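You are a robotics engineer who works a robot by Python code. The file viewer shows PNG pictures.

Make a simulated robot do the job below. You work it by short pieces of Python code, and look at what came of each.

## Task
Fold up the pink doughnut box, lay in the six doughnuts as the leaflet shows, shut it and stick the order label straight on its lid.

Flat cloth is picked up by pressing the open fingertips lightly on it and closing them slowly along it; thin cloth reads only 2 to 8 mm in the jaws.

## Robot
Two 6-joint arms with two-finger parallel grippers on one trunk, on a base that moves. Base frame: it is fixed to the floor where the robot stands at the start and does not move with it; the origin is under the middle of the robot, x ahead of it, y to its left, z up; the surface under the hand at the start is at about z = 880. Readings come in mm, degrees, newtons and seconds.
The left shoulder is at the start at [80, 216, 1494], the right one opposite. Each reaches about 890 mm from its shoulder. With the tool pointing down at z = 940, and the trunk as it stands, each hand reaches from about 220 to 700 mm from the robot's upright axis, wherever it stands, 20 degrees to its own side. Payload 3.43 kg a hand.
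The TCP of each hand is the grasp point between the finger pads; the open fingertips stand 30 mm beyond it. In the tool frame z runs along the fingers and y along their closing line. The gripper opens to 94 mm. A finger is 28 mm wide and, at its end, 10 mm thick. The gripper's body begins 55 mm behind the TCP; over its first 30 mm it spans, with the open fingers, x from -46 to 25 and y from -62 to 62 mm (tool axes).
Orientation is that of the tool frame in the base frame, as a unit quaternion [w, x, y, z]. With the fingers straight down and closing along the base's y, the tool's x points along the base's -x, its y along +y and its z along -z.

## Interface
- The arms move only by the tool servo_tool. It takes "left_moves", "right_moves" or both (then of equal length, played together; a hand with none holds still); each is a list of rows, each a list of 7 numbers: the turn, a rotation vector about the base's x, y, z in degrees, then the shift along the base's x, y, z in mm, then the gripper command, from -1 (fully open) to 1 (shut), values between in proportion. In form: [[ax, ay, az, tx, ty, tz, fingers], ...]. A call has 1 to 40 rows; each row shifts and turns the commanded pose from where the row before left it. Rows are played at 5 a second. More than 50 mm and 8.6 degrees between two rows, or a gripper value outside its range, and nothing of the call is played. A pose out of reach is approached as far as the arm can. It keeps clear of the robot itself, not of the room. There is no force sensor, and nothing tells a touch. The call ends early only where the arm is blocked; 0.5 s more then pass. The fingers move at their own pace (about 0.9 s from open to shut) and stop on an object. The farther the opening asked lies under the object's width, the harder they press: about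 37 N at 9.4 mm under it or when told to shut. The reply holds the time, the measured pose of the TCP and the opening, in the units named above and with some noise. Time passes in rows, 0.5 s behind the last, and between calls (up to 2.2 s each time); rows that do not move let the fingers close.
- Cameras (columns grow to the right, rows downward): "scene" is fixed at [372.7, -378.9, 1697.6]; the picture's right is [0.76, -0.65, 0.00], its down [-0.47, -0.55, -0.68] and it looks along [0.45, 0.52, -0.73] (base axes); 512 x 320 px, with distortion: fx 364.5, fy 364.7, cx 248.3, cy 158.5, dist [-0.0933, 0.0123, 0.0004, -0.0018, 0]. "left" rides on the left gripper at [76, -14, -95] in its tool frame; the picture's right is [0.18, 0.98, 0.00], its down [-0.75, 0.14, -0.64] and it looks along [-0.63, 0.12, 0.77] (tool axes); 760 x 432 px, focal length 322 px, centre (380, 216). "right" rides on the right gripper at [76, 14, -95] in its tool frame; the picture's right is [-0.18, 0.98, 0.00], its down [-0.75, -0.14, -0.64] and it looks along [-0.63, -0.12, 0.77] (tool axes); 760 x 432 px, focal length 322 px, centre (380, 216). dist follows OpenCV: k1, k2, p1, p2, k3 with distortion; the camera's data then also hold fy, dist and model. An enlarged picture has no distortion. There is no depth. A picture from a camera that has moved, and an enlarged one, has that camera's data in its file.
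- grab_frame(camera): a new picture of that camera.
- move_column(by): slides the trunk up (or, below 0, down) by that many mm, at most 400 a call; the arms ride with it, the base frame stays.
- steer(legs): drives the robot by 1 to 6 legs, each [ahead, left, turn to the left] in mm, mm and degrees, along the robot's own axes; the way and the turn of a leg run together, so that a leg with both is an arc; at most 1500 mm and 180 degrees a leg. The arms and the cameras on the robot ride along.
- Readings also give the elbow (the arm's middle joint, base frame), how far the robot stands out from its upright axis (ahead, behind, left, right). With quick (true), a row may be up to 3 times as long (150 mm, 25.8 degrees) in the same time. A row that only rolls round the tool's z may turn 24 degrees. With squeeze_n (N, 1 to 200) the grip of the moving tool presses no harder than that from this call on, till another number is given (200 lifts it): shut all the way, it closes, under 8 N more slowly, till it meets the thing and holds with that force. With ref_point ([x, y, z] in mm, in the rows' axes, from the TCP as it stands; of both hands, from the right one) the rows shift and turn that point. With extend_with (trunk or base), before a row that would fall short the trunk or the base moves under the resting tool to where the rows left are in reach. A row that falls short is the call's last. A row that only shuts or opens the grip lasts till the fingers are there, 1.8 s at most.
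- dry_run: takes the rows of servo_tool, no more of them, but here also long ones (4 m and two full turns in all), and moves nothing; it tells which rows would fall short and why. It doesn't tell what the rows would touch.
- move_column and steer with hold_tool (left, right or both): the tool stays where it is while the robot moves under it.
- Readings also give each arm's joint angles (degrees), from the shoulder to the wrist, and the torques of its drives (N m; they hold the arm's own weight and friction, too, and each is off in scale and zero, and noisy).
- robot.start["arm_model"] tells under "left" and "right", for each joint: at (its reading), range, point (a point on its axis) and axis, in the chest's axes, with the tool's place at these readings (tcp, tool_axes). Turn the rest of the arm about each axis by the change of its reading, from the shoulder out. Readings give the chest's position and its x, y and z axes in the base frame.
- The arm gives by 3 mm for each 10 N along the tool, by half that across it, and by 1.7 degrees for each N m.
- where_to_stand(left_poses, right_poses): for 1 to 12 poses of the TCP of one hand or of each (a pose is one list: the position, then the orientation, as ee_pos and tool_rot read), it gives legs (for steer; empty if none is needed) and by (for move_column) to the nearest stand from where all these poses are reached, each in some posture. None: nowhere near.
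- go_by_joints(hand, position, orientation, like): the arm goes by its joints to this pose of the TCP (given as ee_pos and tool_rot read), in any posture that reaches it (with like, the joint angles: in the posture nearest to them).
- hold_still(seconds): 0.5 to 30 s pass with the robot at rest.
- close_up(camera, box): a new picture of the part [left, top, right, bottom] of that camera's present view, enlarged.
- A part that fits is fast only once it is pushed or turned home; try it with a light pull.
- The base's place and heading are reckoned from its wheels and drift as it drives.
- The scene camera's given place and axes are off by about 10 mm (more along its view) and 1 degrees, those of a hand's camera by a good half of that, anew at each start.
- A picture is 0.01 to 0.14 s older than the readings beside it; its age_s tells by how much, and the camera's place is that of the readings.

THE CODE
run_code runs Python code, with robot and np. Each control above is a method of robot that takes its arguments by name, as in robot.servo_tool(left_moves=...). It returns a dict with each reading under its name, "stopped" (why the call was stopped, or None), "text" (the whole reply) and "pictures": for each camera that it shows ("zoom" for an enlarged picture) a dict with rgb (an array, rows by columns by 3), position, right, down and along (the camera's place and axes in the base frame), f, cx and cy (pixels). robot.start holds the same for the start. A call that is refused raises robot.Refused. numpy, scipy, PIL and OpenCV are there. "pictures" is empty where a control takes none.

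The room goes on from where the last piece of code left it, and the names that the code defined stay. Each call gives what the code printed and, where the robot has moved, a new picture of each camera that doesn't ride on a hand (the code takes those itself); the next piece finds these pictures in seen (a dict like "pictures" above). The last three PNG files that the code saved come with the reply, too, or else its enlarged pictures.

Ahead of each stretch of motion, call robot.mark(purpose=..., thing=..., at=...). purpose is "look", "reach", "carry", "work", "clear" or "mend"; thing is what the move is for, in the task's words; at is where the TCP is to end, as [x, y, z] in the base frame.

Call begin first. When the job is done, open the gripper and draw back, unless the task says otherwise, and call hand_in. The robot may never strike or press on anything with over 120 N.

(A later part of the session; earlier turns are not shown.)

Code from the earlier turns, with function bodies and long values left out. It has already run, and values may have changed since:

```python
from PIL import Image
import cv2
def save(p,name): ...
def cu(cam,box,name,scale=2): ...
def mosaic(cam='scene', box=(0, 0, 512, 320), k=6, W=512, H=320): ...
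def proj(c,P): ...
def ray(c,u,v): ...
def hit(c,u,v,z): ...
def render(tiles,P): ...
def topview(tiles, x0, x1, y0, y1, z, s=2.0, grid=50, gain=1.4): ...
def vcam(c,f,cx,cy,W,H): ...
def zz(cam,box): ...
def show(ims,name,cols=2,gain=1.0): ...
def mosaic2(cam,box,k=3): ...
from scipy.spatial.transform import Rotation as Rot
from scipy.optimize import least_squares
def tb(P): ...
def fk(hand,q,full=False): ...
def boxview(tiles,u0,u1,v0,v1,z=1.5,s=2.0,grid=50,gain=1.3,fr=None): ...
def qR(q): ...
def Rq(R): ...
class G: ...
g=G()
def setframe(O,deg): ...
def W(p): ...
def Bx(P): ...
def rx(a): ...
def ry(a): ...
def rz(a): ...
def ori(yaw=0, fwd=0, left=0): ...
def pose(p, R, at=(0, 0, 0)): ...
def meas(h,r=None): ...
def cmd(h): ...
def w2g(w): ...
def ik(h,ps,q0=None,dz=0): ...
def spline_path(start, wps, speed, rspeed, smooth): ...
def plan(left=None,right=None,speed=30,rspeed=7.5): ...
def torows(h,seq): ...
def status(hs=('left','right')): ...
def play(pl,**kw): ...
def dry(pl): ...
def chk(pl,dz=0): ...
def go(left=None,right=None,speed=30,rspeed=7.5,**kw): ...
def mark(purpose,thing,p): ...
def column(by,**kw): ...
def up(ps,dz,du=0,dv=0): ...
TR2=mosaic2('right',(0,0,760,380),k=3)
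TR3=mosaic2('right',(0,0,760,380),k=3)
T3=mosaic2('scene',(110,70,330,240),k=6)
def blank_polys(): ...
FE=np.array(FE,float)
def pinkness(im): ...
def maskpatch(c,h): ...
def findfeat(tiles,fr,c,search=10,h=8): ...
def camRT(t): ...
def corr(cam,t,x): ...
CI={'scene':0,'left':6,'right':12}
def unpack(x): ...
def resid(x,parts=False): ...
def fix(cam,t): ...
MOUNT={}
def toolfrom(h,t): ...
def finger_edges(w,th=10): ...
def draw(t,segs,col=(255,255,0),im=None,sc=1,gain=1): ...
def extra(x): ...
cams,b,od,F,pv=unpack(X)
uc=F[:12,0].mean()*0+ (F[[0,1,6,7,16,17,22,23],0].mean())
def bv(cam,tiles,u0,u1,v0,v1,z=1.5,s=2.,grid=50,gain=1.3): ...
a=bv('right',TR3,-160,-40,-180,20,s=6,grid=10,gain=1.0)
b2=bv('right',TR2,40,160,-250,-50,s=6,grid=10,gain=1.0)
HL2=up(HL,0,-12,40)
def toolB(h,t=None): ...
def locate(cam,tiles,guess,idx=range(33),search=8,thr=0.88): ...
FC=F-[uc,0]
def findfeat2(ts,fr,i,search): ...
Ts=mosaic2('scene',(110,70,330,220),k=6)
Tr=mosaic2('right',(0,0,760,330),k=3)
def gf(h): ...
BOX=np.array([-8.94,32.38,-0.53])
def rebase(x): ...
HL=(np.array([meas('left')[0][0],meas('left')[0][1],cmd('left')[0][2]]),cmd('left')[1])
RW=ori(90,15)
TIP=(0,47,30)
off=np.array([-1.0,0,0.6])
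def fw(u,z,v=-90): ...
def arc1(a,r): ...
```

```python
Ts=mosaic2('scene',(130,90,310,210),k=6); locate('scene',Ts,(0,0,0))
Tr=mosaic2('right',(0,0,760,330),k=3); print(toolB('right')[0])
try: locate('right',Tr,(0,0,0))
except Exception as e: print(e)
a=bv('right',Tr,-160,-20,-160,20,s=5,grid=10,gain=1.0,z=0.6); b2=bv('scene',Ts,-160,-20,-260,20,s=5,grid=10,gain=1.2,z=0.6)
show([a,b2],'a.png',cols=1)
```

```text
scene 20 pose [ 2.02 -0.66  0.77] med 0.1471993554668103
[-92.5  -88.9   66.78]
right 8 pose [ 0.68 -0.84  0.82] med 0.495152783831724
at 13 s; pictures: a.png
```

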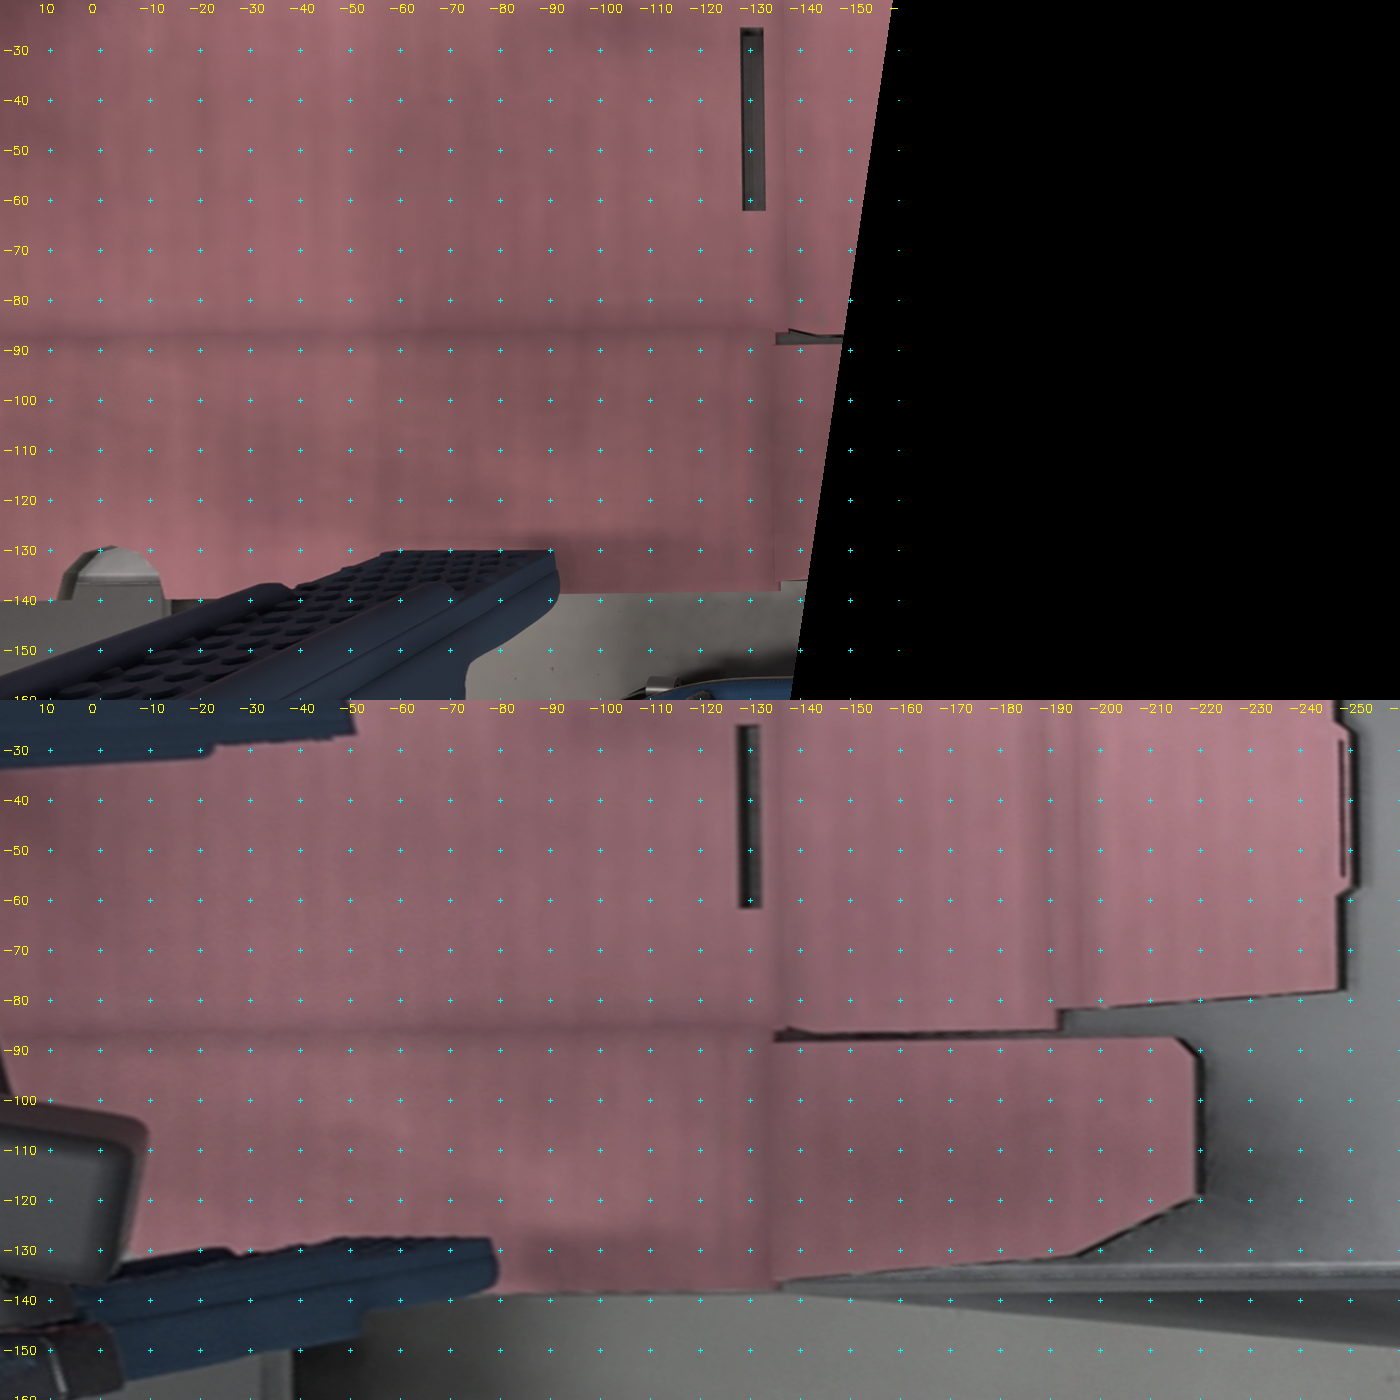

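```python
rebase([1.4,-0.7,0.8])
HL=up(cmd('left'),0,-16,0)
off=np.array([-0.6,0,0.3])
def fw(a,r,f,v=-85,du=-15):
    a=np.radians(a); return pose(np.array([du-89.3-r*np.cos(a),v,1+r*np.sin(a)])+off,ori(90,f),TIP)
p1=pose([-178,-85,20],ori(90,25),TIP); p2=pose([-174,-85,-12],ori(90,35),TIP)
mark('mend','front wall of the box',fw(-14,43,35)[0])
pl=plan(left=[(HL,94,8)],right=[(p1,94,18),(p2,94,15)]); chk(pl); play(pl); status()
Ts=mosaic2('scene',(130,90,310,210),k=6); x=locate('scene',Ts,(-15,0,0))
show([gf('right'),zz('scene',[135,120,235,205])],'a.png')
```

```text
left 5 rows; max ik err 0.0 min [-18  -1   0  89  -8 -66  19] max [-18   1   0  91  -8 -66  19] max step 1.0
right 5 rows; max ik err 0.0 min [-47 -18   0 106 -28 -84 -56] max [-33  -8   0 111 -10 -65 -36] max step 7.0
left tcp [-15.1  68.5  35.7] err [3.8 1.6 6.4] rot err [ 0.1 -0.9 -0.2] w 93.7 q [-18, -1, 0, 92, -8, -66, 19]
right tcp [-152.1  -84.1   39.4] err [ 0.6  0.9 -0.2] rot err [-0.2 -0.1  0.2] w 94.3 q [-47, -18, 0, 106, -28, -65, -36]
scene 25 pose [-9.87  0.06  0.01] med 0.15660673655604995
at 15 s; pictures: scene, a.png
```

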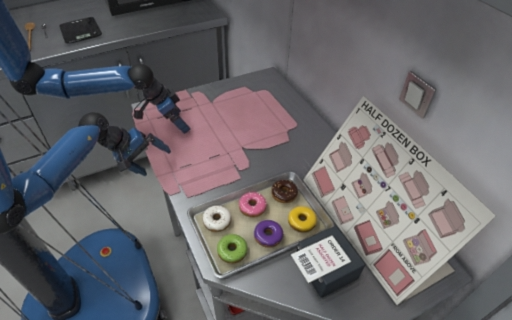

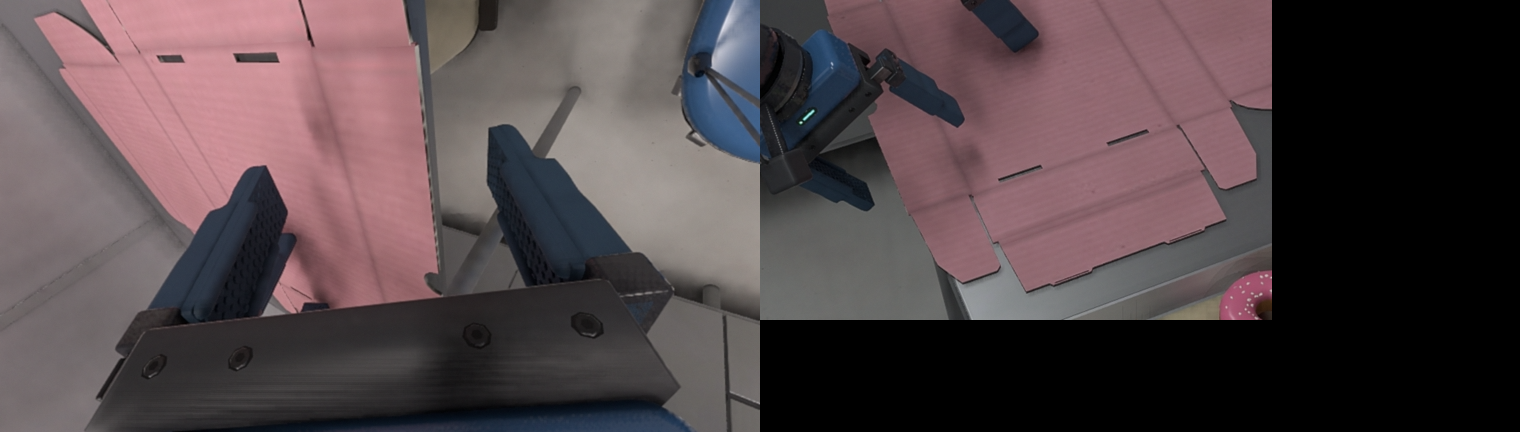

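```python
rebase(x)
HL=up(cmd('left'),0,2.5,0.5)
def fw(a,r,f,v=-85):
    a=np.radians(a); return pose(np.array([-89.3-r*np.cos(a),v,1+r*np.sin(a)])+off,ori(90,f),TIP)
mark('work','front wall of the box',fw(45,42,25)[0])
go(left=[(HL,94)],right=[(fw(-13,46,35),94,8)])
go(right=[(fw(0,43,35),94,7),(fw(15,42,33),94,8),(fw(30,42,30),94,8),(fw(45,42,25),94,8)])
show([gf('right'),zz('scene',[135,120,235,205])],'a.png')
```

```text
left tcp [-5.1 68.5 35.6] err [1.4 1.2 6.3] rot err [ 0.  -0.7 -0.1] w 93.7 q [-18, -1, 0, 92, -8, -67, 18]
right tcp [-114.2  -84.8   41.5] err [-0.7  0.2 -1. ] rot err [-0.  -0.1  0.1] w 94.3 q [-42, -15, 0, 104, -26, -64, -41]
right tcp [-91.1 -85.   77. ] err [-1.4  0.  -1.1] rot err [-0.6  0.1  0.5] w 94.3 q [-35, -9, 0, 108, -15, -79, -55]
at 17 s; pictures: scene, a.png
```

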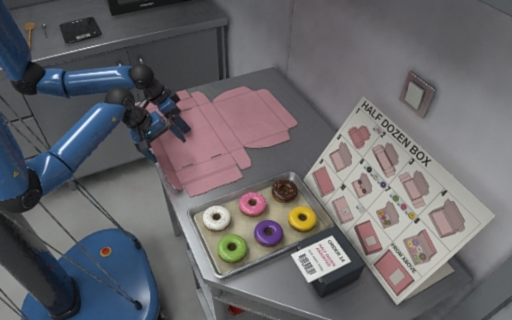

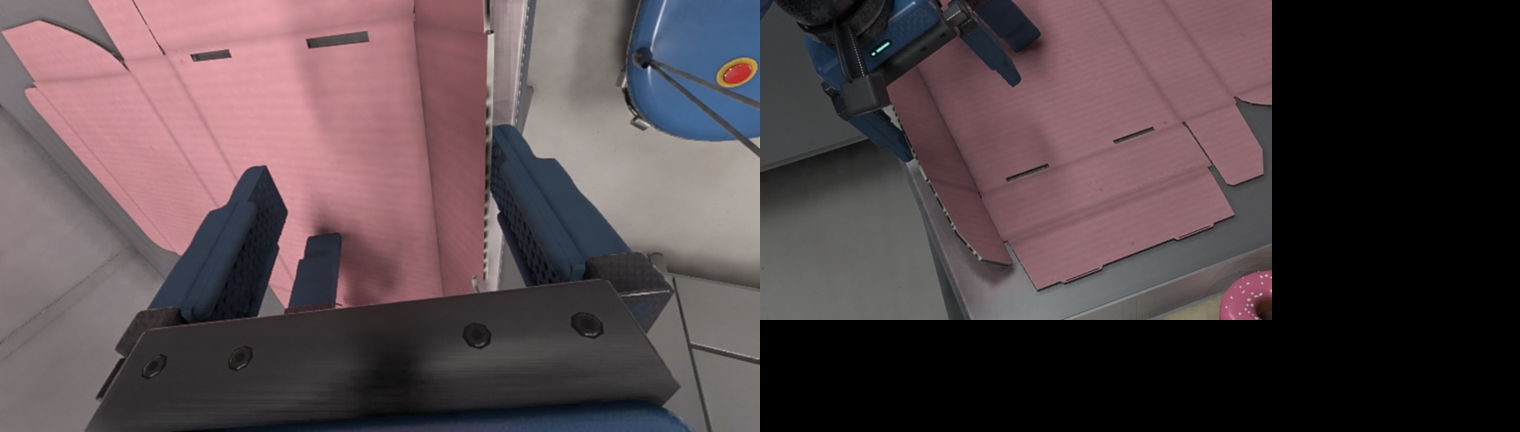

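```python
def hinge(p,ax,a):
    R=Rot.from_rotvec(np.array(ax,float)*np.radians(a)).as_matrix(); T=np.eye(4); T[:3,:3]=R; p=np.array(p,float); T[:3,3]=p-R@p; return T
ZH=0.9
def panels(s):
    a=lambda k: s.get(k,0.)
    T0_=np.eye(4); T0_[:3,:3]=rz(a('yaw'))@ry(a('pitch'))@rx(a('roll')); T0_[:3,3]=[a('u'),a('v'),a('z')]
    o={}
    def add(n,T,pts): o[n]=(np.c_[np.array(pts,float),np.full(len(pts),ZH),np.ones(len(pts))]@T.T)[:,:3]
    add('base',T0_,[(-89.3,-135.7),(-89.3,135.7),(89.3,135.7),(89.3,-135.7)])
    TF=T0_@hinge([-89.3,0,ZH],[0,1,0],a('F')); TB=T0_@hinge([89.3,0,ZH],[0,-1,0],a('B'))
    add('F',TF,[(-89.3,-133.5),(-142,-133.5),(-142,-11),(-132,0),(-142,11),(-142,133.5),(-89.3,133.5)])
    add('B',TB,[(89.3,-133.5),(142.5,-133.5),(142.5,133.5),(89.3,133.5)])
    TL=TB@hinge([142.5,0,ZH],[0,-1,0],a('lid')); add('lid',TL,[(142.5,-125.5),(317.5,-125.5),(317.5,125.5),(142.5,125.5)])
    TT=TL@hinge([317,0,ZH],[0,-1,0],a('tuck')); add('tuck',TT,[(317,-120.5),(345,-120.5),(355,-117),(362,-110),(364.8,-100),(364.8,100),(362,110),(355,117),(345,120.5),(317,120.5)])
    for n,sv in(('L',1),('R',-1)):
        m=lambda pts:[(u,sv*v) for u,v in pts]
        ear=[(92.5,133),(92.5,214),(96.5,218),(124.3,218),(136,193.5),(140.3,133)]
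        add('eF'+n,TF@hinge([0,sv*133,ZH],[sv,0,0],a('eF'+n)),m([(-u,v) for u,v in ear]))
        add('eB'+n,TB@hinge([0,sv*133,ZH],[sv,0,0],a('eB'+n)),m(ear))
        add('w'+n,TL@hinge([0,sv*125,ZH],[sv,0,0],a('w'+n)),m([(145,125),(147,131),(153,139),(168,150),(190,159),(218,169),(295.5,169),(311,125)]))
        TS=T0_@hinge([0,sv*135.7,ZH],[sv,0,0],a('s'+n)); add('s'+n,TS,m([(-90.5,135.7),(-90.5,189.5),(90.5,189.5),(90.5,135.7)]))
        TP=TS@hinge([0,sv*189.5,ZH],[sv,0,0],a('t'+n)); add('t'+n,TP,m([(-86.5,189.5),(-86.5,195.7),(86.5,195.7),(86.5,189.5)]))
        TI=TP@hinge([0,sv*195.7,ZH],[sv,0,0],a('i'+n)); add('i'+n,TI,m([(-86.5,195.7),(-83.6,246.8),(-64.5,246.8),(-63,249.5),(-31.5,249.5),(-30,246.8),(30,246.8),(31.5,249.5),(63,249.5),(64.5,246.8),(83.6,246.8),(86.5,195.7)]))
        for su in(1,-1): add('slot%s%d'%(n,su),T0_,m([(su*29.2,127.3),(su*65.5,127.3),(su*65.5,131.7),(su*29.2,131.7)]))
    return o
def bsegs(s,only=None):
    S=[]
    for n,p in panels(s).items():
        if only and not any(n.startswith(k) for k in only): continue
        P=g.O+p@g.B.T; S+=[(P[i],P[(i+1)%len(P)]) for i in range(len(P))]
    return S
g.s={}
def ov(cam,t,s=None,sc=1,gain=1.2,only=None): return draw(fix(cam,t),bsegs(s or g.s,only),sc=sc,gain=gain)
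Ts=mosaic2('scene',(130,90,310,210),k=6); x=locate('scene',Ts,(0,0,0))
g.s=dict(u=x[0],v=x[1],yaw=x[2],F=48)
show([ov('right',gf('right')),ov('scene',zz('scene',[135,135,220,200]),sc=1.4)],'a.png')
print(g.r['right_joint torques'],g.r['left_joint torques'])
```

```text
scene 17 pose [ 3.09 -0.54  1.1 ] med 0.12355380378807013
[1.71, 8.39, 1.54, 12.99, -0.35, 2.12, 0.26] [-1.99, 1.37, 0.84, 1.68, 0.53, -1.35, -0.27]
at 17 s; pictures: a.png
```

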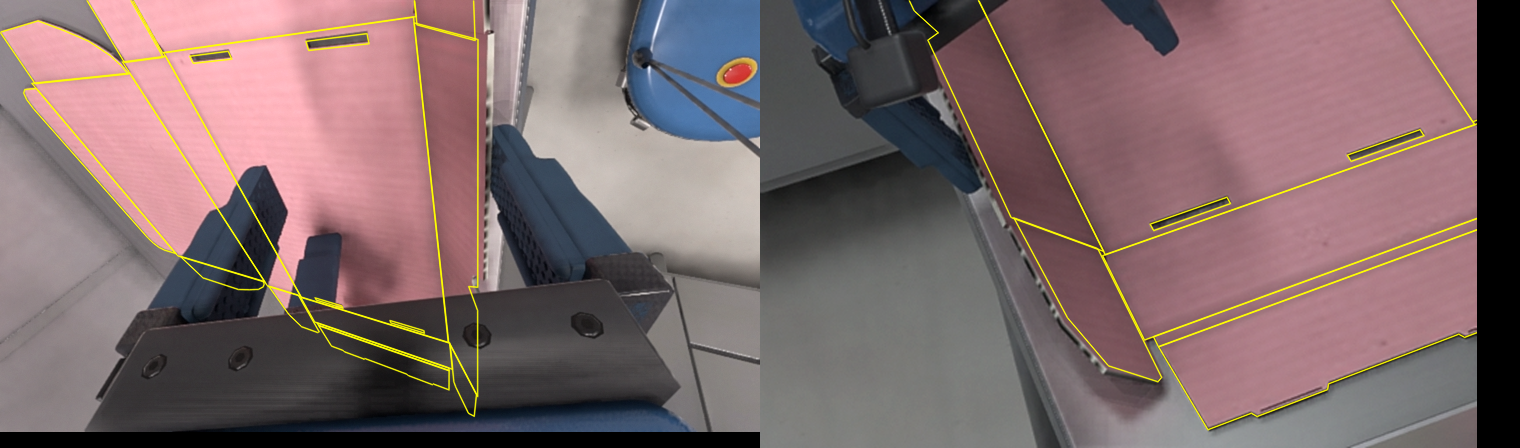

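```python
rebase(x); g.s={}
mark('work','front wall of the box',fw(120,44,15)[0])
go(right=[(fw(a,44,f),94,9) for a,f in((60,22),(75,18),(90,15),(105,15),(122,15))])
print(g.r['right_joint torques'])
Ts=mosaic2('scene',(130,90,310,210),k=6); x=locate('scene',Ts,(0,0,0))
s1=dict(u=x[0],v=x[1],yaw=x[2],F=118)
ims=[ov('right',gf('right'),s1,only=['F','eF','slot']),ov('scene',zz('scene',[135,135,220,200]),s1,sc=1.4,only=['F','eF','slot'])]
go(right=[(fw(a,44,f),94,12) for a,f in((105,15),(90,15),(72,15))])
print(g.r['right_joint torques'])
Ts=mosaic2('scene',(130,90,310,210),k=6); x=locate('scene',Ts,(0,0,0))
g.s=dict(u=x[0],v=x[1],yaw=x[2],F=90)
show(ims+[ov('right',gf('right'),only=['F','eF','slot']),ov('scene',zz('scene',[135,135,220,200]),sc=1.4,only=['F','eF','slot'])],'a.png')
```

```text
right tcp [-28.8 -82.1  82.1] err [0.2 2.9 2.3] rot err [0.1 0.5 0.5] w 94.3 q [-26, 5, 0, 96, -6, -88, -66]
[1.74, 7.88, 1.56, 8.07, -0.31, 1.52, 0.22]
scene 3 pose [5.41 1.76 2.4 ] med 0.06344123092009113
right tcp [-64.1 -84.   84.4] err [1.7 1.  0.1] rot err [-0.  -0.2  0.3] w 94.3 q [-29, -1, 0, 103, -7, -89, -63]
[1.09, 7.11, 1.53, 10.43, 0.0, 0.54, 0.19]
scene 4 pose [6.15 1.07 2.63] med 0.16633615164241178
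at 20 s; pictures: scene, a.png
```

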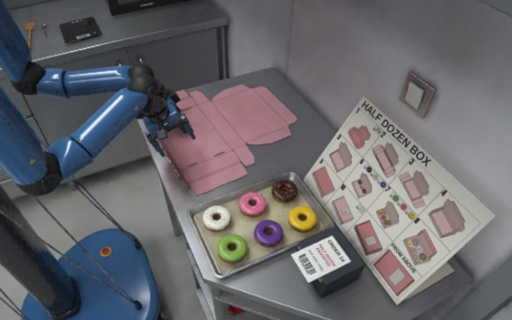

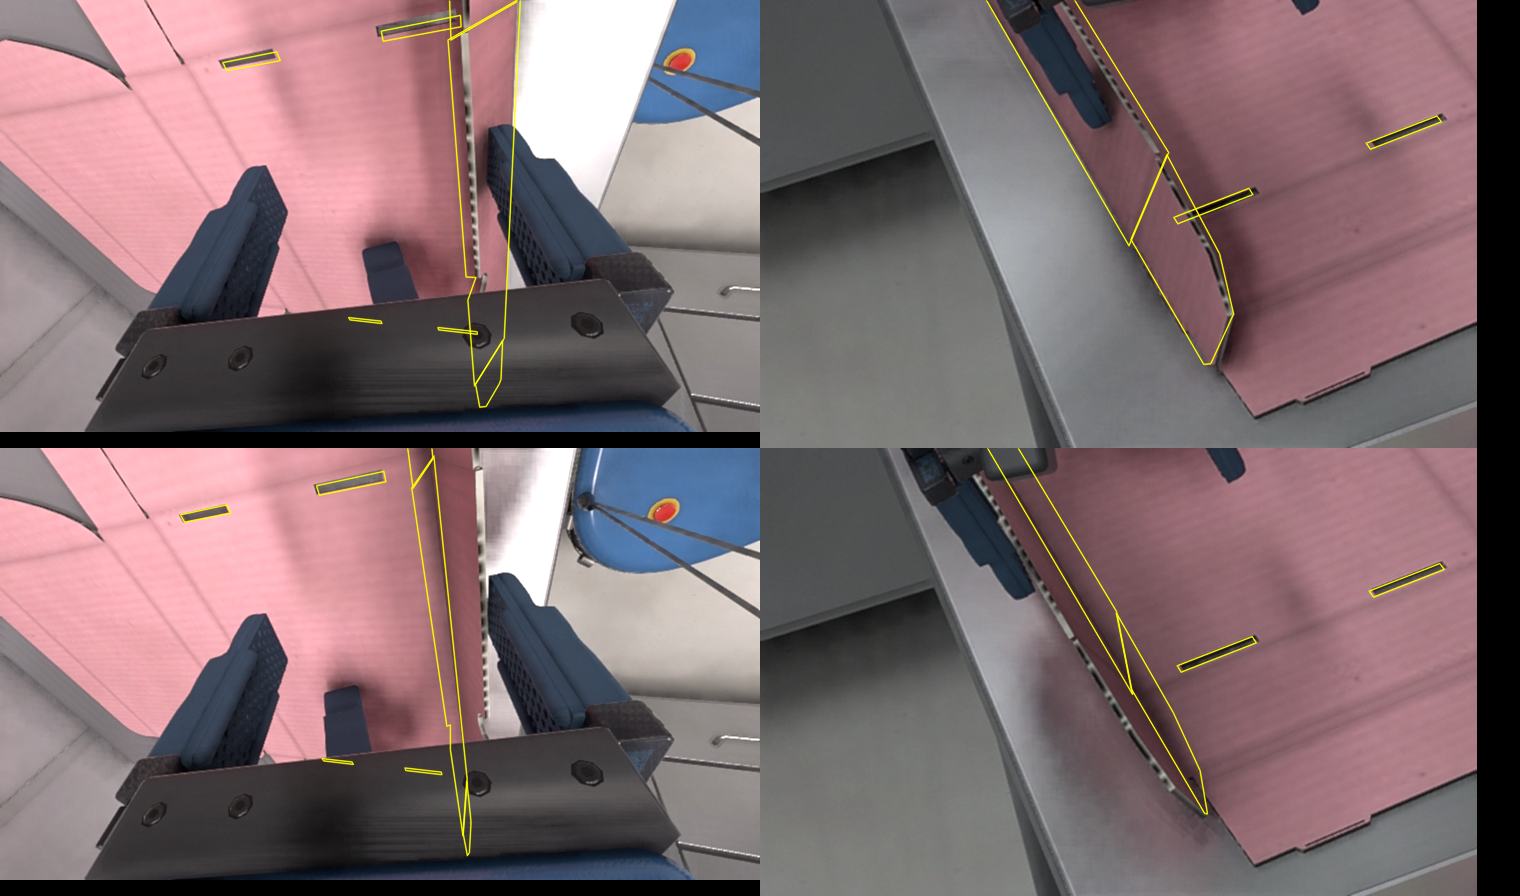

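```python
x=locate('scene',Ts,x,search=5)
g.s=dict(u=x[0],v=x[1],yaw=x[2],F=66)
a=zz('right',[420,90,580,190]); b2=zz('scene',[160,160,215,200])
show([ov('right',a,only=['F','eF','slot'],gain=1.5),ov('scene',b2,sc=1.4,only=['F','eF','slot'])],'a.png')
```

```text
scene 17 pose [6.79 0.79 2.87] med 0.16647375942425668
at 20 s; pictures: a.png
```

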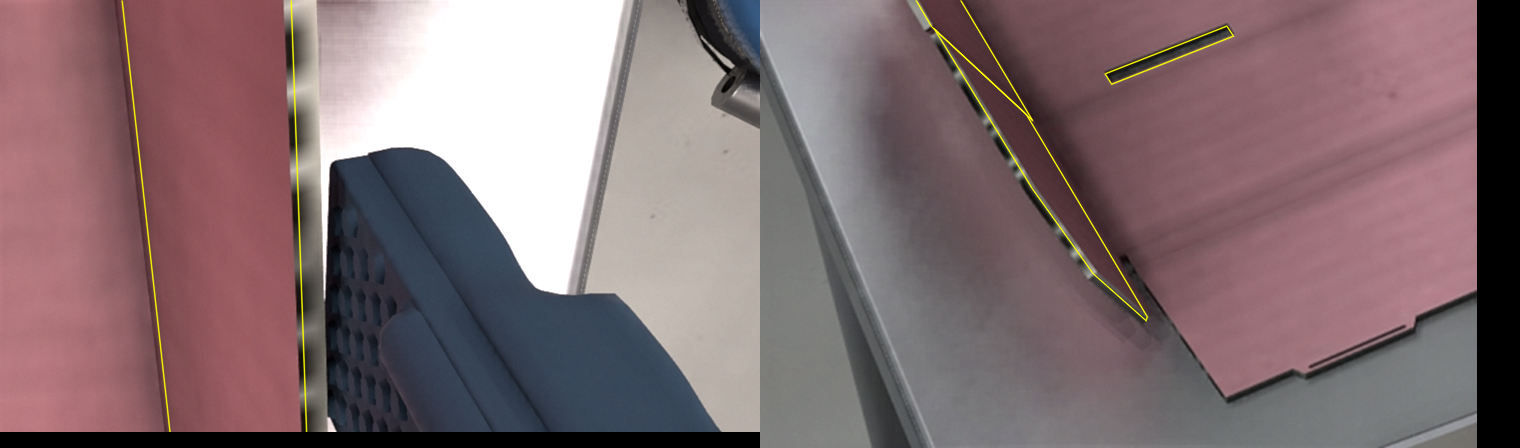

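```python
rebase(x); g.s={}; ZH=1.2
off=np.array([-0.6,0,0.0])
def fw2(th,r,f,v=-85):
    a=np.radians(th); n=np.array([-np.sin(a),-np.cos(a)]); d=np.array([-np.cos(a),np.sin(a)])
    p=np.array([-89.3,1.2])+r*d+1.5*n
    return pose(np.array([p[0],v,p[1]])+off,ori(90,f),TIP)
mark('work','front wall of the box',fw2(144,44,12)[0])
go(right=[(fw2(a,43,12),94,12) for a in(85,105,125,144)])
print(g.r['right_joint torques'])
Ts=mosaic2('scene',(130,90,310,210),k=6); x=locate('scene',Ts,(1,0,0.5))
s1=dict(u=x[0],v=x[1],yaw=x[2],F=142)
ims=[ov('right',gf('right'),s1,only=['F','eF','slot']),ov('scene',zz('scene',[145,145,215,200]),s1,sc=1.4,only=['F','eF','slot'])]
go(right=[(fw2(a,44,12),94,14) for a in(125,105,90,76)])
print(g.r['right_joint torques'])
Ts=mosaic2('scene',(130,90,310,210),k=6); x=locate('scene',Ts,x)
g.s=dict(u=x[0],v=x[1],yaw=x[2],F=90)
show(ims+[ov('right',gf('right'),only=['F','eF','slot']),ov('scene',zz('scene',[145,145,215,200]),sc=1.4,only=['F','eF','slot'])],'a.png')
```

```text
right tcp [-19.7 -81.5  69.7] err [-3.5  3.5  2.8] rot err [0.1 0.8 0.2] w 94.3 q [-24, 9, 0, 89, -4, -88, -70]
[3.13, 10.15, 1.62, 8.57, -1.12, 2.14, 0.05]
scene 15 pose [ 0.04 -0.01  0.04] med 0.13309525388370247
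right tcp [-60.2 -81.1  83.9] err [2.1 3.9 1.2] rot err [-0.1 -0.2  0.2] w 94.3 q [-26, 3, 0, 99, -5, -91, -68]
[1.46, 8.55, 1.7, 9.69, -0.16, 0.52, 0.15]
scene 17 pose [ 0.11 -0.01  0.06] med 0.1532133221287637
at 25 s; pictures: scene, a.png
```

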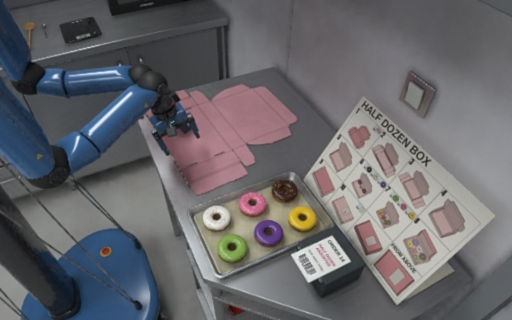

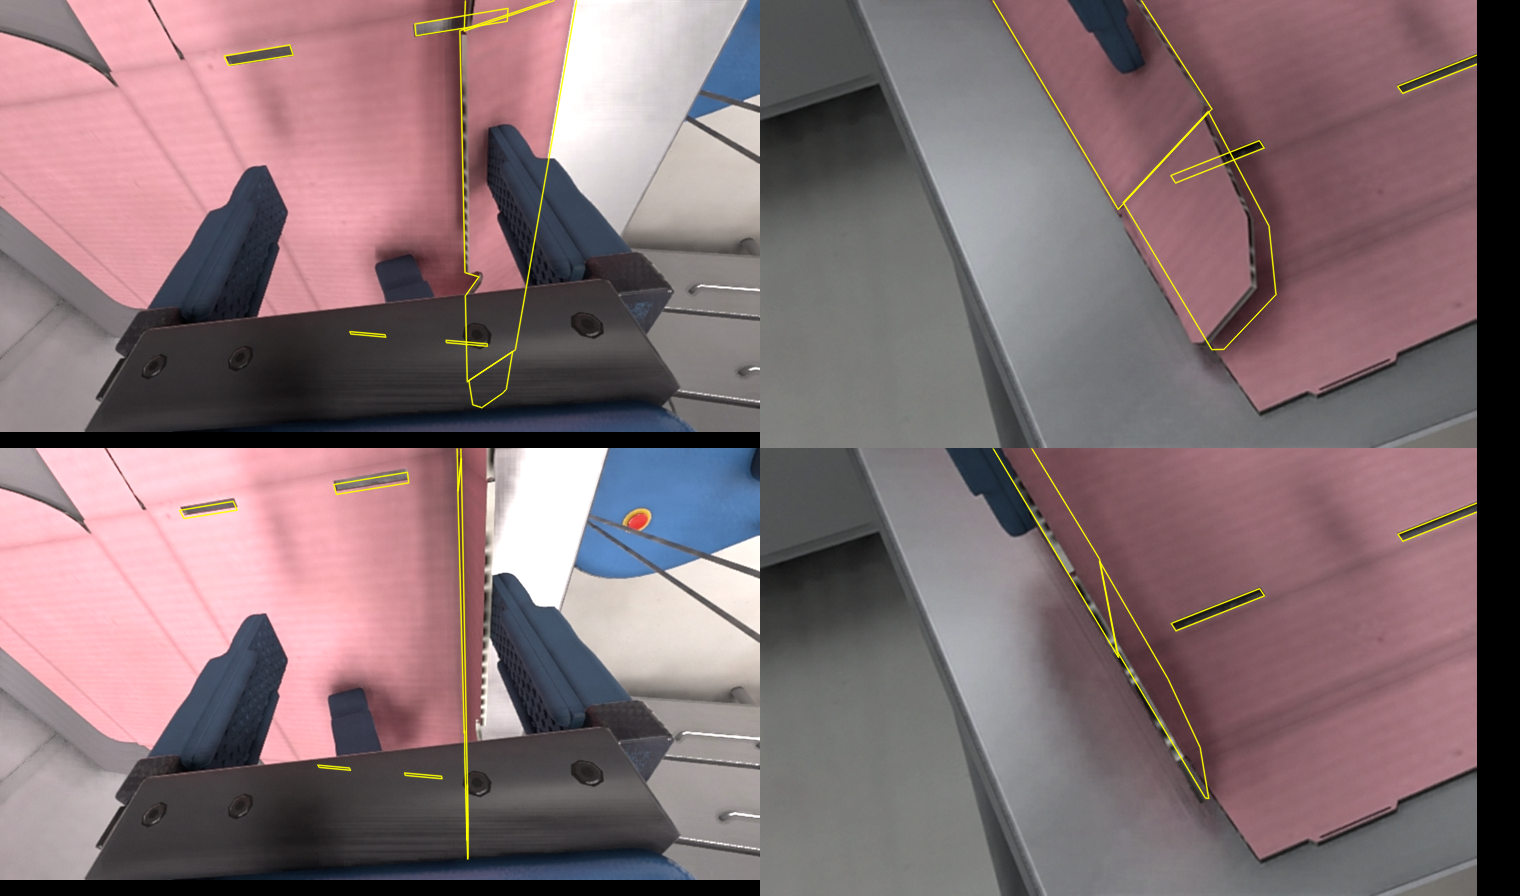

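```python
mark('clear','front wall of the box',fw2(40,62,12)[0])
go(right=[(fw2(a,r,12),94,12) for a,r in((60,48),(45,62))])
print(g.r['right_joint torques'])
def angles_overlay(cam,t,s,key,vals,only,sc=1,gain=1.2):
    im=None; cols=[(255,255,0),(0,255,255),(0,255,0),(255,128,0),(255,255,255)]
    for v,c in zip(vals,cols):
        im=draw(fix(cam,t),bsegs({**s,key:v},only),c,im,sc,gain)
    return im
show([angles_overlay('right',gf('right'),g.s,'F',[50,60,70,80],['F']),angles_overlay('scene',zz('scene',[150,155,210,200]),g.s,'F',[50,60,70,80],['eF'],sc=1.4)],'a.png')
```

```text
right tcp [-93.  -82.6  83.6] err [2.1 2.4 0.5] rot err [ 0.  -0.4  0.2] w 94.3 q [-28, -2, 0, 105, -5, -91, -66]
[1.44, 6.77, 1.59, 9.2, 0.07, 0.25, 0.09]
at 26 s; pictures: scene, a.png
```

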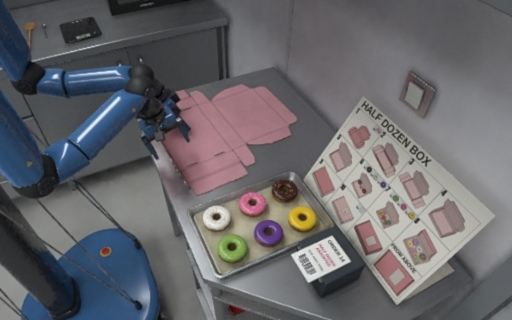

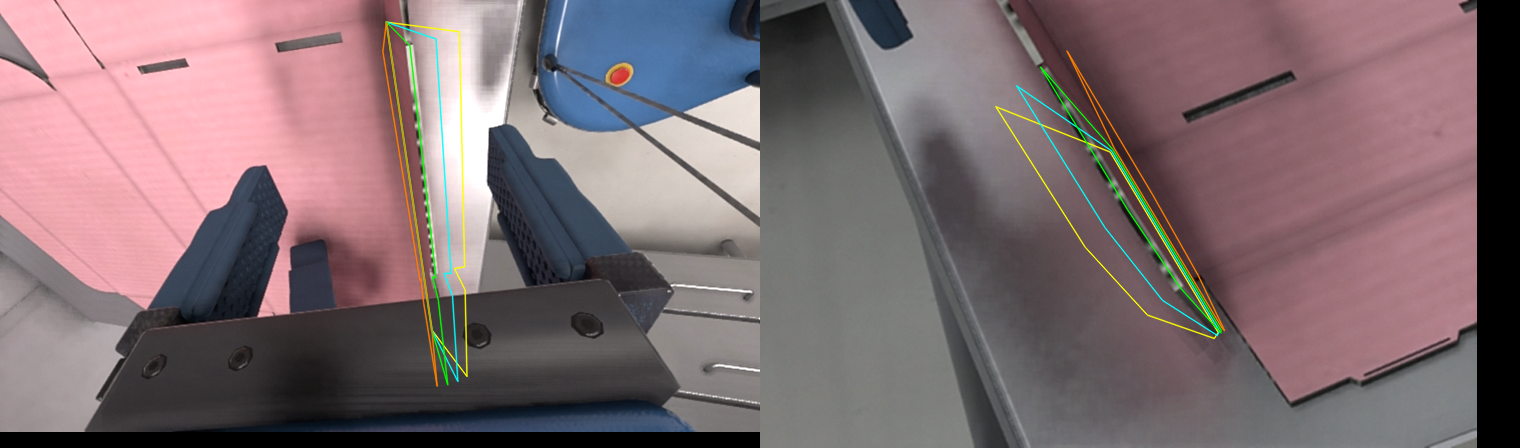

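```python
from matplotlib.path import Path as MPath
```

```text
Traceback (most recent call last):
  File "code29", line 2, in <module>
    from matplotlib.path import Path as MPath
ModuleNotFoundError: No module named 'matplotlib'
at 26 s; pictures: none, as the robot has not moved
```

```python
def boxpts(lo,hi,st=5):
    ax=[np.linspace(l,h,max(2,int(np.ceil((h-l)/st))+1)) for l,h in zip(lo,hi)]
    Gd=np.stack(np.meshgrid(*ax,indexing='ij'),-1).reshape(-1,3)
    m=np.any((np.abs(Gd-lo)<1e-6)|(np.abs(Gd-hi)<1e-6),1); return Gd[m]
_sph=np.random.RandomState(0).randn(900,3); _sph/=np.linalg.norm(_sph,axis=1)[:,None]
def parts(h,w):
    o={}
    for n,s in(('f+',1),('f-',-1)):
        p=np.r_[boxpts([-14,w/2,10],[14,w/2+10,30],2.5),boxpts([-15.5,w/2,-55],[15.5,w/2+15,10],3)]; p[:,1]*=s; o[n]=p
    yb=max(54,w/2+15)
    o['body']=np.r_[boxpts([-25,-yb,-108],[25,yb,-55],4),boxpts([-46,-25,-125],[-25,25,-55],4)]
    a=np.linspace(0,2*np.pi,40); o['wrist']=np.r_[np.array([(44*np.cos(t),44*np.sin(t),z) for t in a for z in np.arange(-170,-107,7)]),_sph*58+[0,0,-205]]
    P,R=MOUNT[h]; o['cam']=np.r_[boxpts([-17,-17,-26],[17,17,3],4)@R.T+P,np.linspace(P-15*R[:,2],[40,0,-150],12)]
    return o
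def polydist(P,poly):
    n=np.cross(poly[1]-poly[0],poly[-1]-poly[0]); n/=np.linalg.norm(n); e1=poly[1]-poly[0]; e1=e1/np.linalg.norm(e1); e2=np.cross(n,e1)
    q=np.c_[(P-poly[0])@e1,(P-poly[0])@e2]; d=(P-poly[0])@n; pp=np.c_[(poly-poly[0])@e1,(poly-poly[0])@e2]
    ins=np.zeros(len(P),bool); de=np.full(len(P),1e9)
    for a,b_ in zip(pp,np.roll(pp,-1,0)):
        v=b_-a; t=np.clip((q-a)@v/(v@v),0,1); de=np.minimum(de,np.linalg.norm(q-a-t[:,None]*v,axis=1))
        if abs(v[1])>1e-9: ins^=((a[1]>q[:,1])!=(b_[1]>q[:,1]))&(q[:,0]<a[0]+(q[:,1]-a[1])*v[0]/v[1])
    return np.where(ins,np.abs(d),np.hypot(d,de))-1.2
def clear(h,ps,w,s,lim=8,other=None):
    pn=panels(s); out=[]
    for k,p in parts(h,w).items():
        P=p@ps[1].T+ps[0]
        for n,poly in pn.items():
            if n.startswith('slot'): continue
            d=polydist(P,poly).min()
            if d<lim: out.append('%s~%s %.0f'%(k,n,d))
        if P[:,2].min()<lim: out.append('%s~table %.0f'%(k,P[:,2].min()))
    if other:
        from scipy.spatial import cKDTree
        h2,ps2,w2=other; A=np.vstack([p@ps[1].T+ps[0] for p in parts(h,w).values()]); B=np.vstack([p@ps2[1].T+ps2[0] for p in parts(h2,w2).values()])
        out.append('hands %.0f'%cKDTree(A).query(B)[0].min())
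    return out
rebase(x); g.s=dict(F=70)
def rot_about(ps,p,ax,a):
    R=Rot.from_rotvec(np.array(ax,float)*np.radians(a)).as_matrix(); p=np.array(p,float); return (p+R@(ps[0]-p),R@ps[1])
def wallpinch(h,th,v,rtip=20):
    a=np.radians(th); return pose([-89.3-rtip*np.cos(a),v,1.2+rtip*np.sin(a)],ori(90 if h=='right' else -90,90-th),(0,0,30))
PR=wallpinch('right',70,-40); print('pinch',clear('right',PR,40,g.s),ik('right',PR,dz=-170))
def lw(u,v,z,s,yaw=0): return pose([u,v,z],rz(yaw)@ori(90,0,-(90-s)),(0,0,30))
HR=pose([-12,-30,2.5],ori(0,35),(14,0,30)); print('hold',ik('right',HR,dz=-170),clear('right',HR,94,dict(F=70,B=130)))
for nm,ps,s in(('pre',lw(200,185,13,45),dict(F=70)),('in',lw(175,116,40,30),dict(F=70,B=30,lid=8,wL=25)),('60',lw(135,116,45,30),dict(F=70,B=60)),('90',lw(101,116,45,30),dict(F=70,B=90)),('135',lw(69,116,45,30),dict(F=70,B=135))):
    q,e=ik('left',ps,[-5,40,0,50,-60,-60,-60],dz=-170); print(nm,q.round(),round(e,1),clear('left',ps,0,s,other=('right',HR,94)))
print(g.deg)
```

```text
pinch [] (array([ -38.3 ,    2.13,    0.  ,  123.84,  -11.93, -109.03,  -60.66]), np.float64(7.186463225332993e-05))
hold (array([-35.9 ,   5.37,   0.  , 112.42, -17.97, -87.44,  28.43]), np.float64(0.00024322543455135206)) ['f+~base 0', 'f+~table 2', 'f-~base 0', 'f-~table 2', 'body~lid 2', 'wrist~lid 4', 'wrist~tuck -1']
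pre [  17.   62.    0.   12. -137.   87. -111.] 6.6 ['f+~table 3', 'f-~table 3', 'hands 232']
in [  14.   49.    0.   34. -121.   96. -102.] 0.0 ['f+~lid -1', 'f+~wL -1', 'f-~lid -1', 'f-~wL -1', 'hands 178']
60 [  15.   37.    0.   56. -120.  102.  -93.] 0.0 ['f+~B 4', 'f+~lid -1', 'f+~eBL 4', 'f+~wL -1', 'f-~lid 5', 'f-~wL -1', 'body~wL 8', 'hands 146']
90 [  16.   30.    0.   68. -119.  105.  -89.] 0.0 ['f+~B -1', 'f+~lid -1', 'f+~eBL -1', 'f+~wL -1', 'body~eBL 7', 'hands 121']
135 [  17.   25.    0.   77. -118.  108.  -86.] 0.0 ['f+~B -0', 'f+~lid 6', 'f+~eBL 4', 'f+~wL 7', 'f-~B 7', 'hands 99']
-10.77668357520906
at 26 s; pictures: none, as the robot has not moved
```

```python
PR=wallpinch('right',70,-40); PR=rot_about(PR,[-96,0,20],[0,-1,0],3)
cl=cmd('left')
LP=lw(175,186,16,45,20)
Lmid=pose([70,170,70],rz(8)@ori(55,12,-25),(0,0,30))
pl=plan(left=[(up(cl,30),94,15),(Lmid,40)],right=[(up(PR,30,-10),70,20),(PR,36,12)]); chk(pl)
for (a,w),(b_,w2) in zip(pl['left'],pl['right']): print(clear('left',a,w,g.s,5,other=('right',b_,w2)),clear('right',b_,w2,g.s,5))
q=None
for ps in (Lmid,LP,lw(175,120,42,30,15),lw(135,116,45,30),lw(69,116,45,30)):
    q,e=ik('left',ps,q,dz=-160); print(q.round(),round(e,1))
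print(ik('right',rot_about(up(PR,10),[0,-247,0],[1,0,0],7),dz=-160))
```

```text
left 13 rows; max ik err 0.0 min [-18  -1   0  86  -8 -85  18] max [ 11  12   0  97  24 -69  59] max step 4.0
right 13 rows; max ik err 0.0 min [-40  -7   0 100 -14 -90 -64] max [-30  -3   0 106  -6 -76 -53] max step 2.0
['hands 44'] []
['hands 37'] []
['hands 50'] []
['hands 55'] []
['hands 51'] []
['hands 52'] []
['hands 65'] []
['hands 84'] []
['hands 101'] []
['hands 118'] []
['hands 136'] []
['hands 154'] []
['hands 174'] []
[  11.   19.    0.  106.   26. -110.   70.] 0.0
[ 18.  35.   0.  62.  45. -91.  99.] 0.0
[ 15.  35.   0.  59.  60. -89.  94.] 0.0
[  15.   37.    0.   54.   60. -101.   85.] 0.0
[  17.   25.    0.   76.   62. -107.   93.] 0.0
(array([ -34.63,   -0.12,    0.  ,  130.42,   -6.4 , -107.04,  -60.44]), np.float64(7.186621404413492e-05))
at 26 s; pictures: none, as the robot has not moved
```

```python
mark('reach','front wall and lid of the box',PR[0])
play(pl); status()
def grip(h,w,**kw):
    play({h:[(cmd(h),w)]},**kw); print(h,'width',g.r[h+'_gripper_width'])
grip('right',0,squeeze_n=30)
cR=g.cmd['right']; cL=g.cmd['left']
column(-160,hold_tool='both')
print(Bx(cR[0]),Bx(cL[0])); status()
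Ts=mosaic2('scene',(130,90,310,210),k=6); x=locate('scene',Ts,(0,0,0))
g.s=dict(u=x[0],v=x[1],yaw=x[2],F=67)
show([ov('left',gf('left')),ov('right',gf('right'))],'a.png')
```

```text
left tcp [ 65.8 182.6  95.1] err [ 3.7  1.2 -1.5] rot err [-0.1 -0.2 -0.1] w 40.2 q [11, 13, 0, 86, 24, -85, 59]
right tcp [-106.   -39.2   47.8] err [1.8 0.8 0.2] rot err [ 0.2 -0.1  0.1] w 35.9 q [-39, -6, 0, 100, -14, -75, -53]
right width 6.7
column -159.29999999999995 None
[-107.86  -40.     47.6 ] [ 62.1  181.41  96.6 ]
left tcp [ 65.6 182.8  95.9] err [0. 0. 0.] rot err [0. 0. 0.] w 40.2 q [11, 19, 0, 106, 26, -110, 70]
right tcp [-105.6  -39.    47.8] err [0. 0. 0.] rot err [0. 0. 0.] w 6.9 q [-39, 0, 0, 124, -14, -104, -60]
scene 20 pose [ 3.08  1.05 -0.2 ] med 0.29714994888951907
at 34 s; pictures: scene, a.png
```

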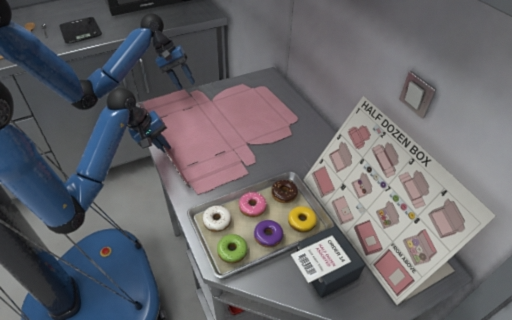

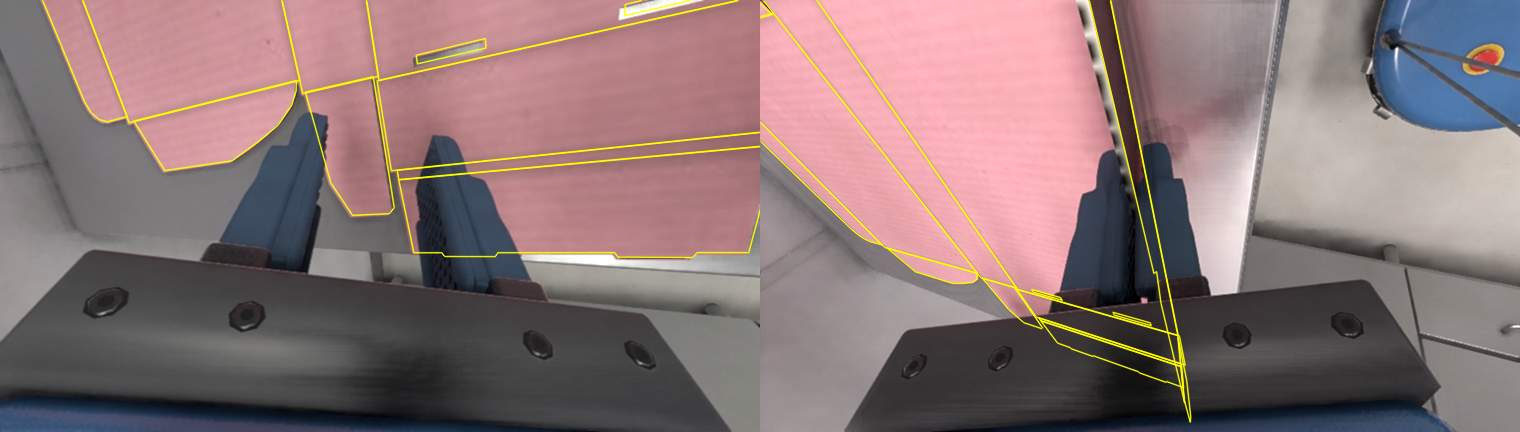

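```python
a=zz('right',[290,110,480,310]); b2=zz('scene',[125,115,195,175])
show([a,ov('scene',b2,sc=1.4,only=['F','eF','slot'])],'a.png',gain=1.3)
print(g.r['right_joint torques'])
```

```text
[1.43, 6.62, 1.63, 8.55, -0.22, 0.71, 0.18]
at 34 s; pictures: a.png
```

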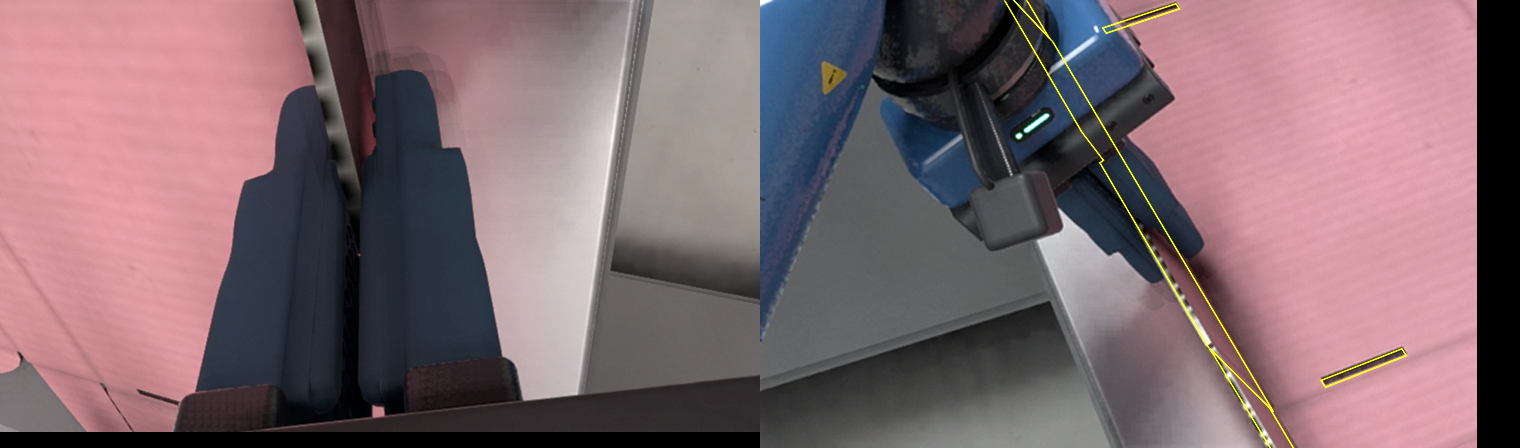

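```python
PR0=cmd('right')
PRup=rot_about(up(PR0,10),[0,-247,0],[1,0,0],8)
LP=lw(178,196,30,40,18)
mark('work','pink doughnut box',PRup[0])
pl=plan(left=[(lw(150,205,55,48,15),0),(LP,0)],right=[(PRup,0,8)],speed=20); chk(pl); play(pl); status()
Tl=gf('left'); Ts=zz('scene',[135,75,305,181])
show([Tl,gf('right')],'a.png'); show([cv2.resize(np.asarray(Ts['rgb']),None,fx=2,fy=2,interpolation=cv2.INTER_CUBIC)],'b.png',gain=1.3)
```

```text
left 9 rows; max ik err 0.0 min [  12   21    0   59   29 -109   75] max [ 20  37   0 102  50 -93 100] max step 6.0
right 9 rows; max ik err 0.0 min [ -39    0    0  125  -13 -107  -61] max [ -34    0    0  131   -5 -104  -60] max step 1.0
left tcp [172.2 219.2  48. ] err [ 1.3  1.3 -1.3] rot err [ 0.1 -0.  -0. ] w 0.0 q [20, 37, 0, 58, 50, -93, 95]
right tcp [-106.4  -49.4   86.5] err [-0.8 -0.3  0.3] rot err [-0.1 -0.1  0.2] w 6.9 q [-34, 0, 0, 131, -5, -107, -61]
at 36 s; pictures: scene, a.png, b.png
```

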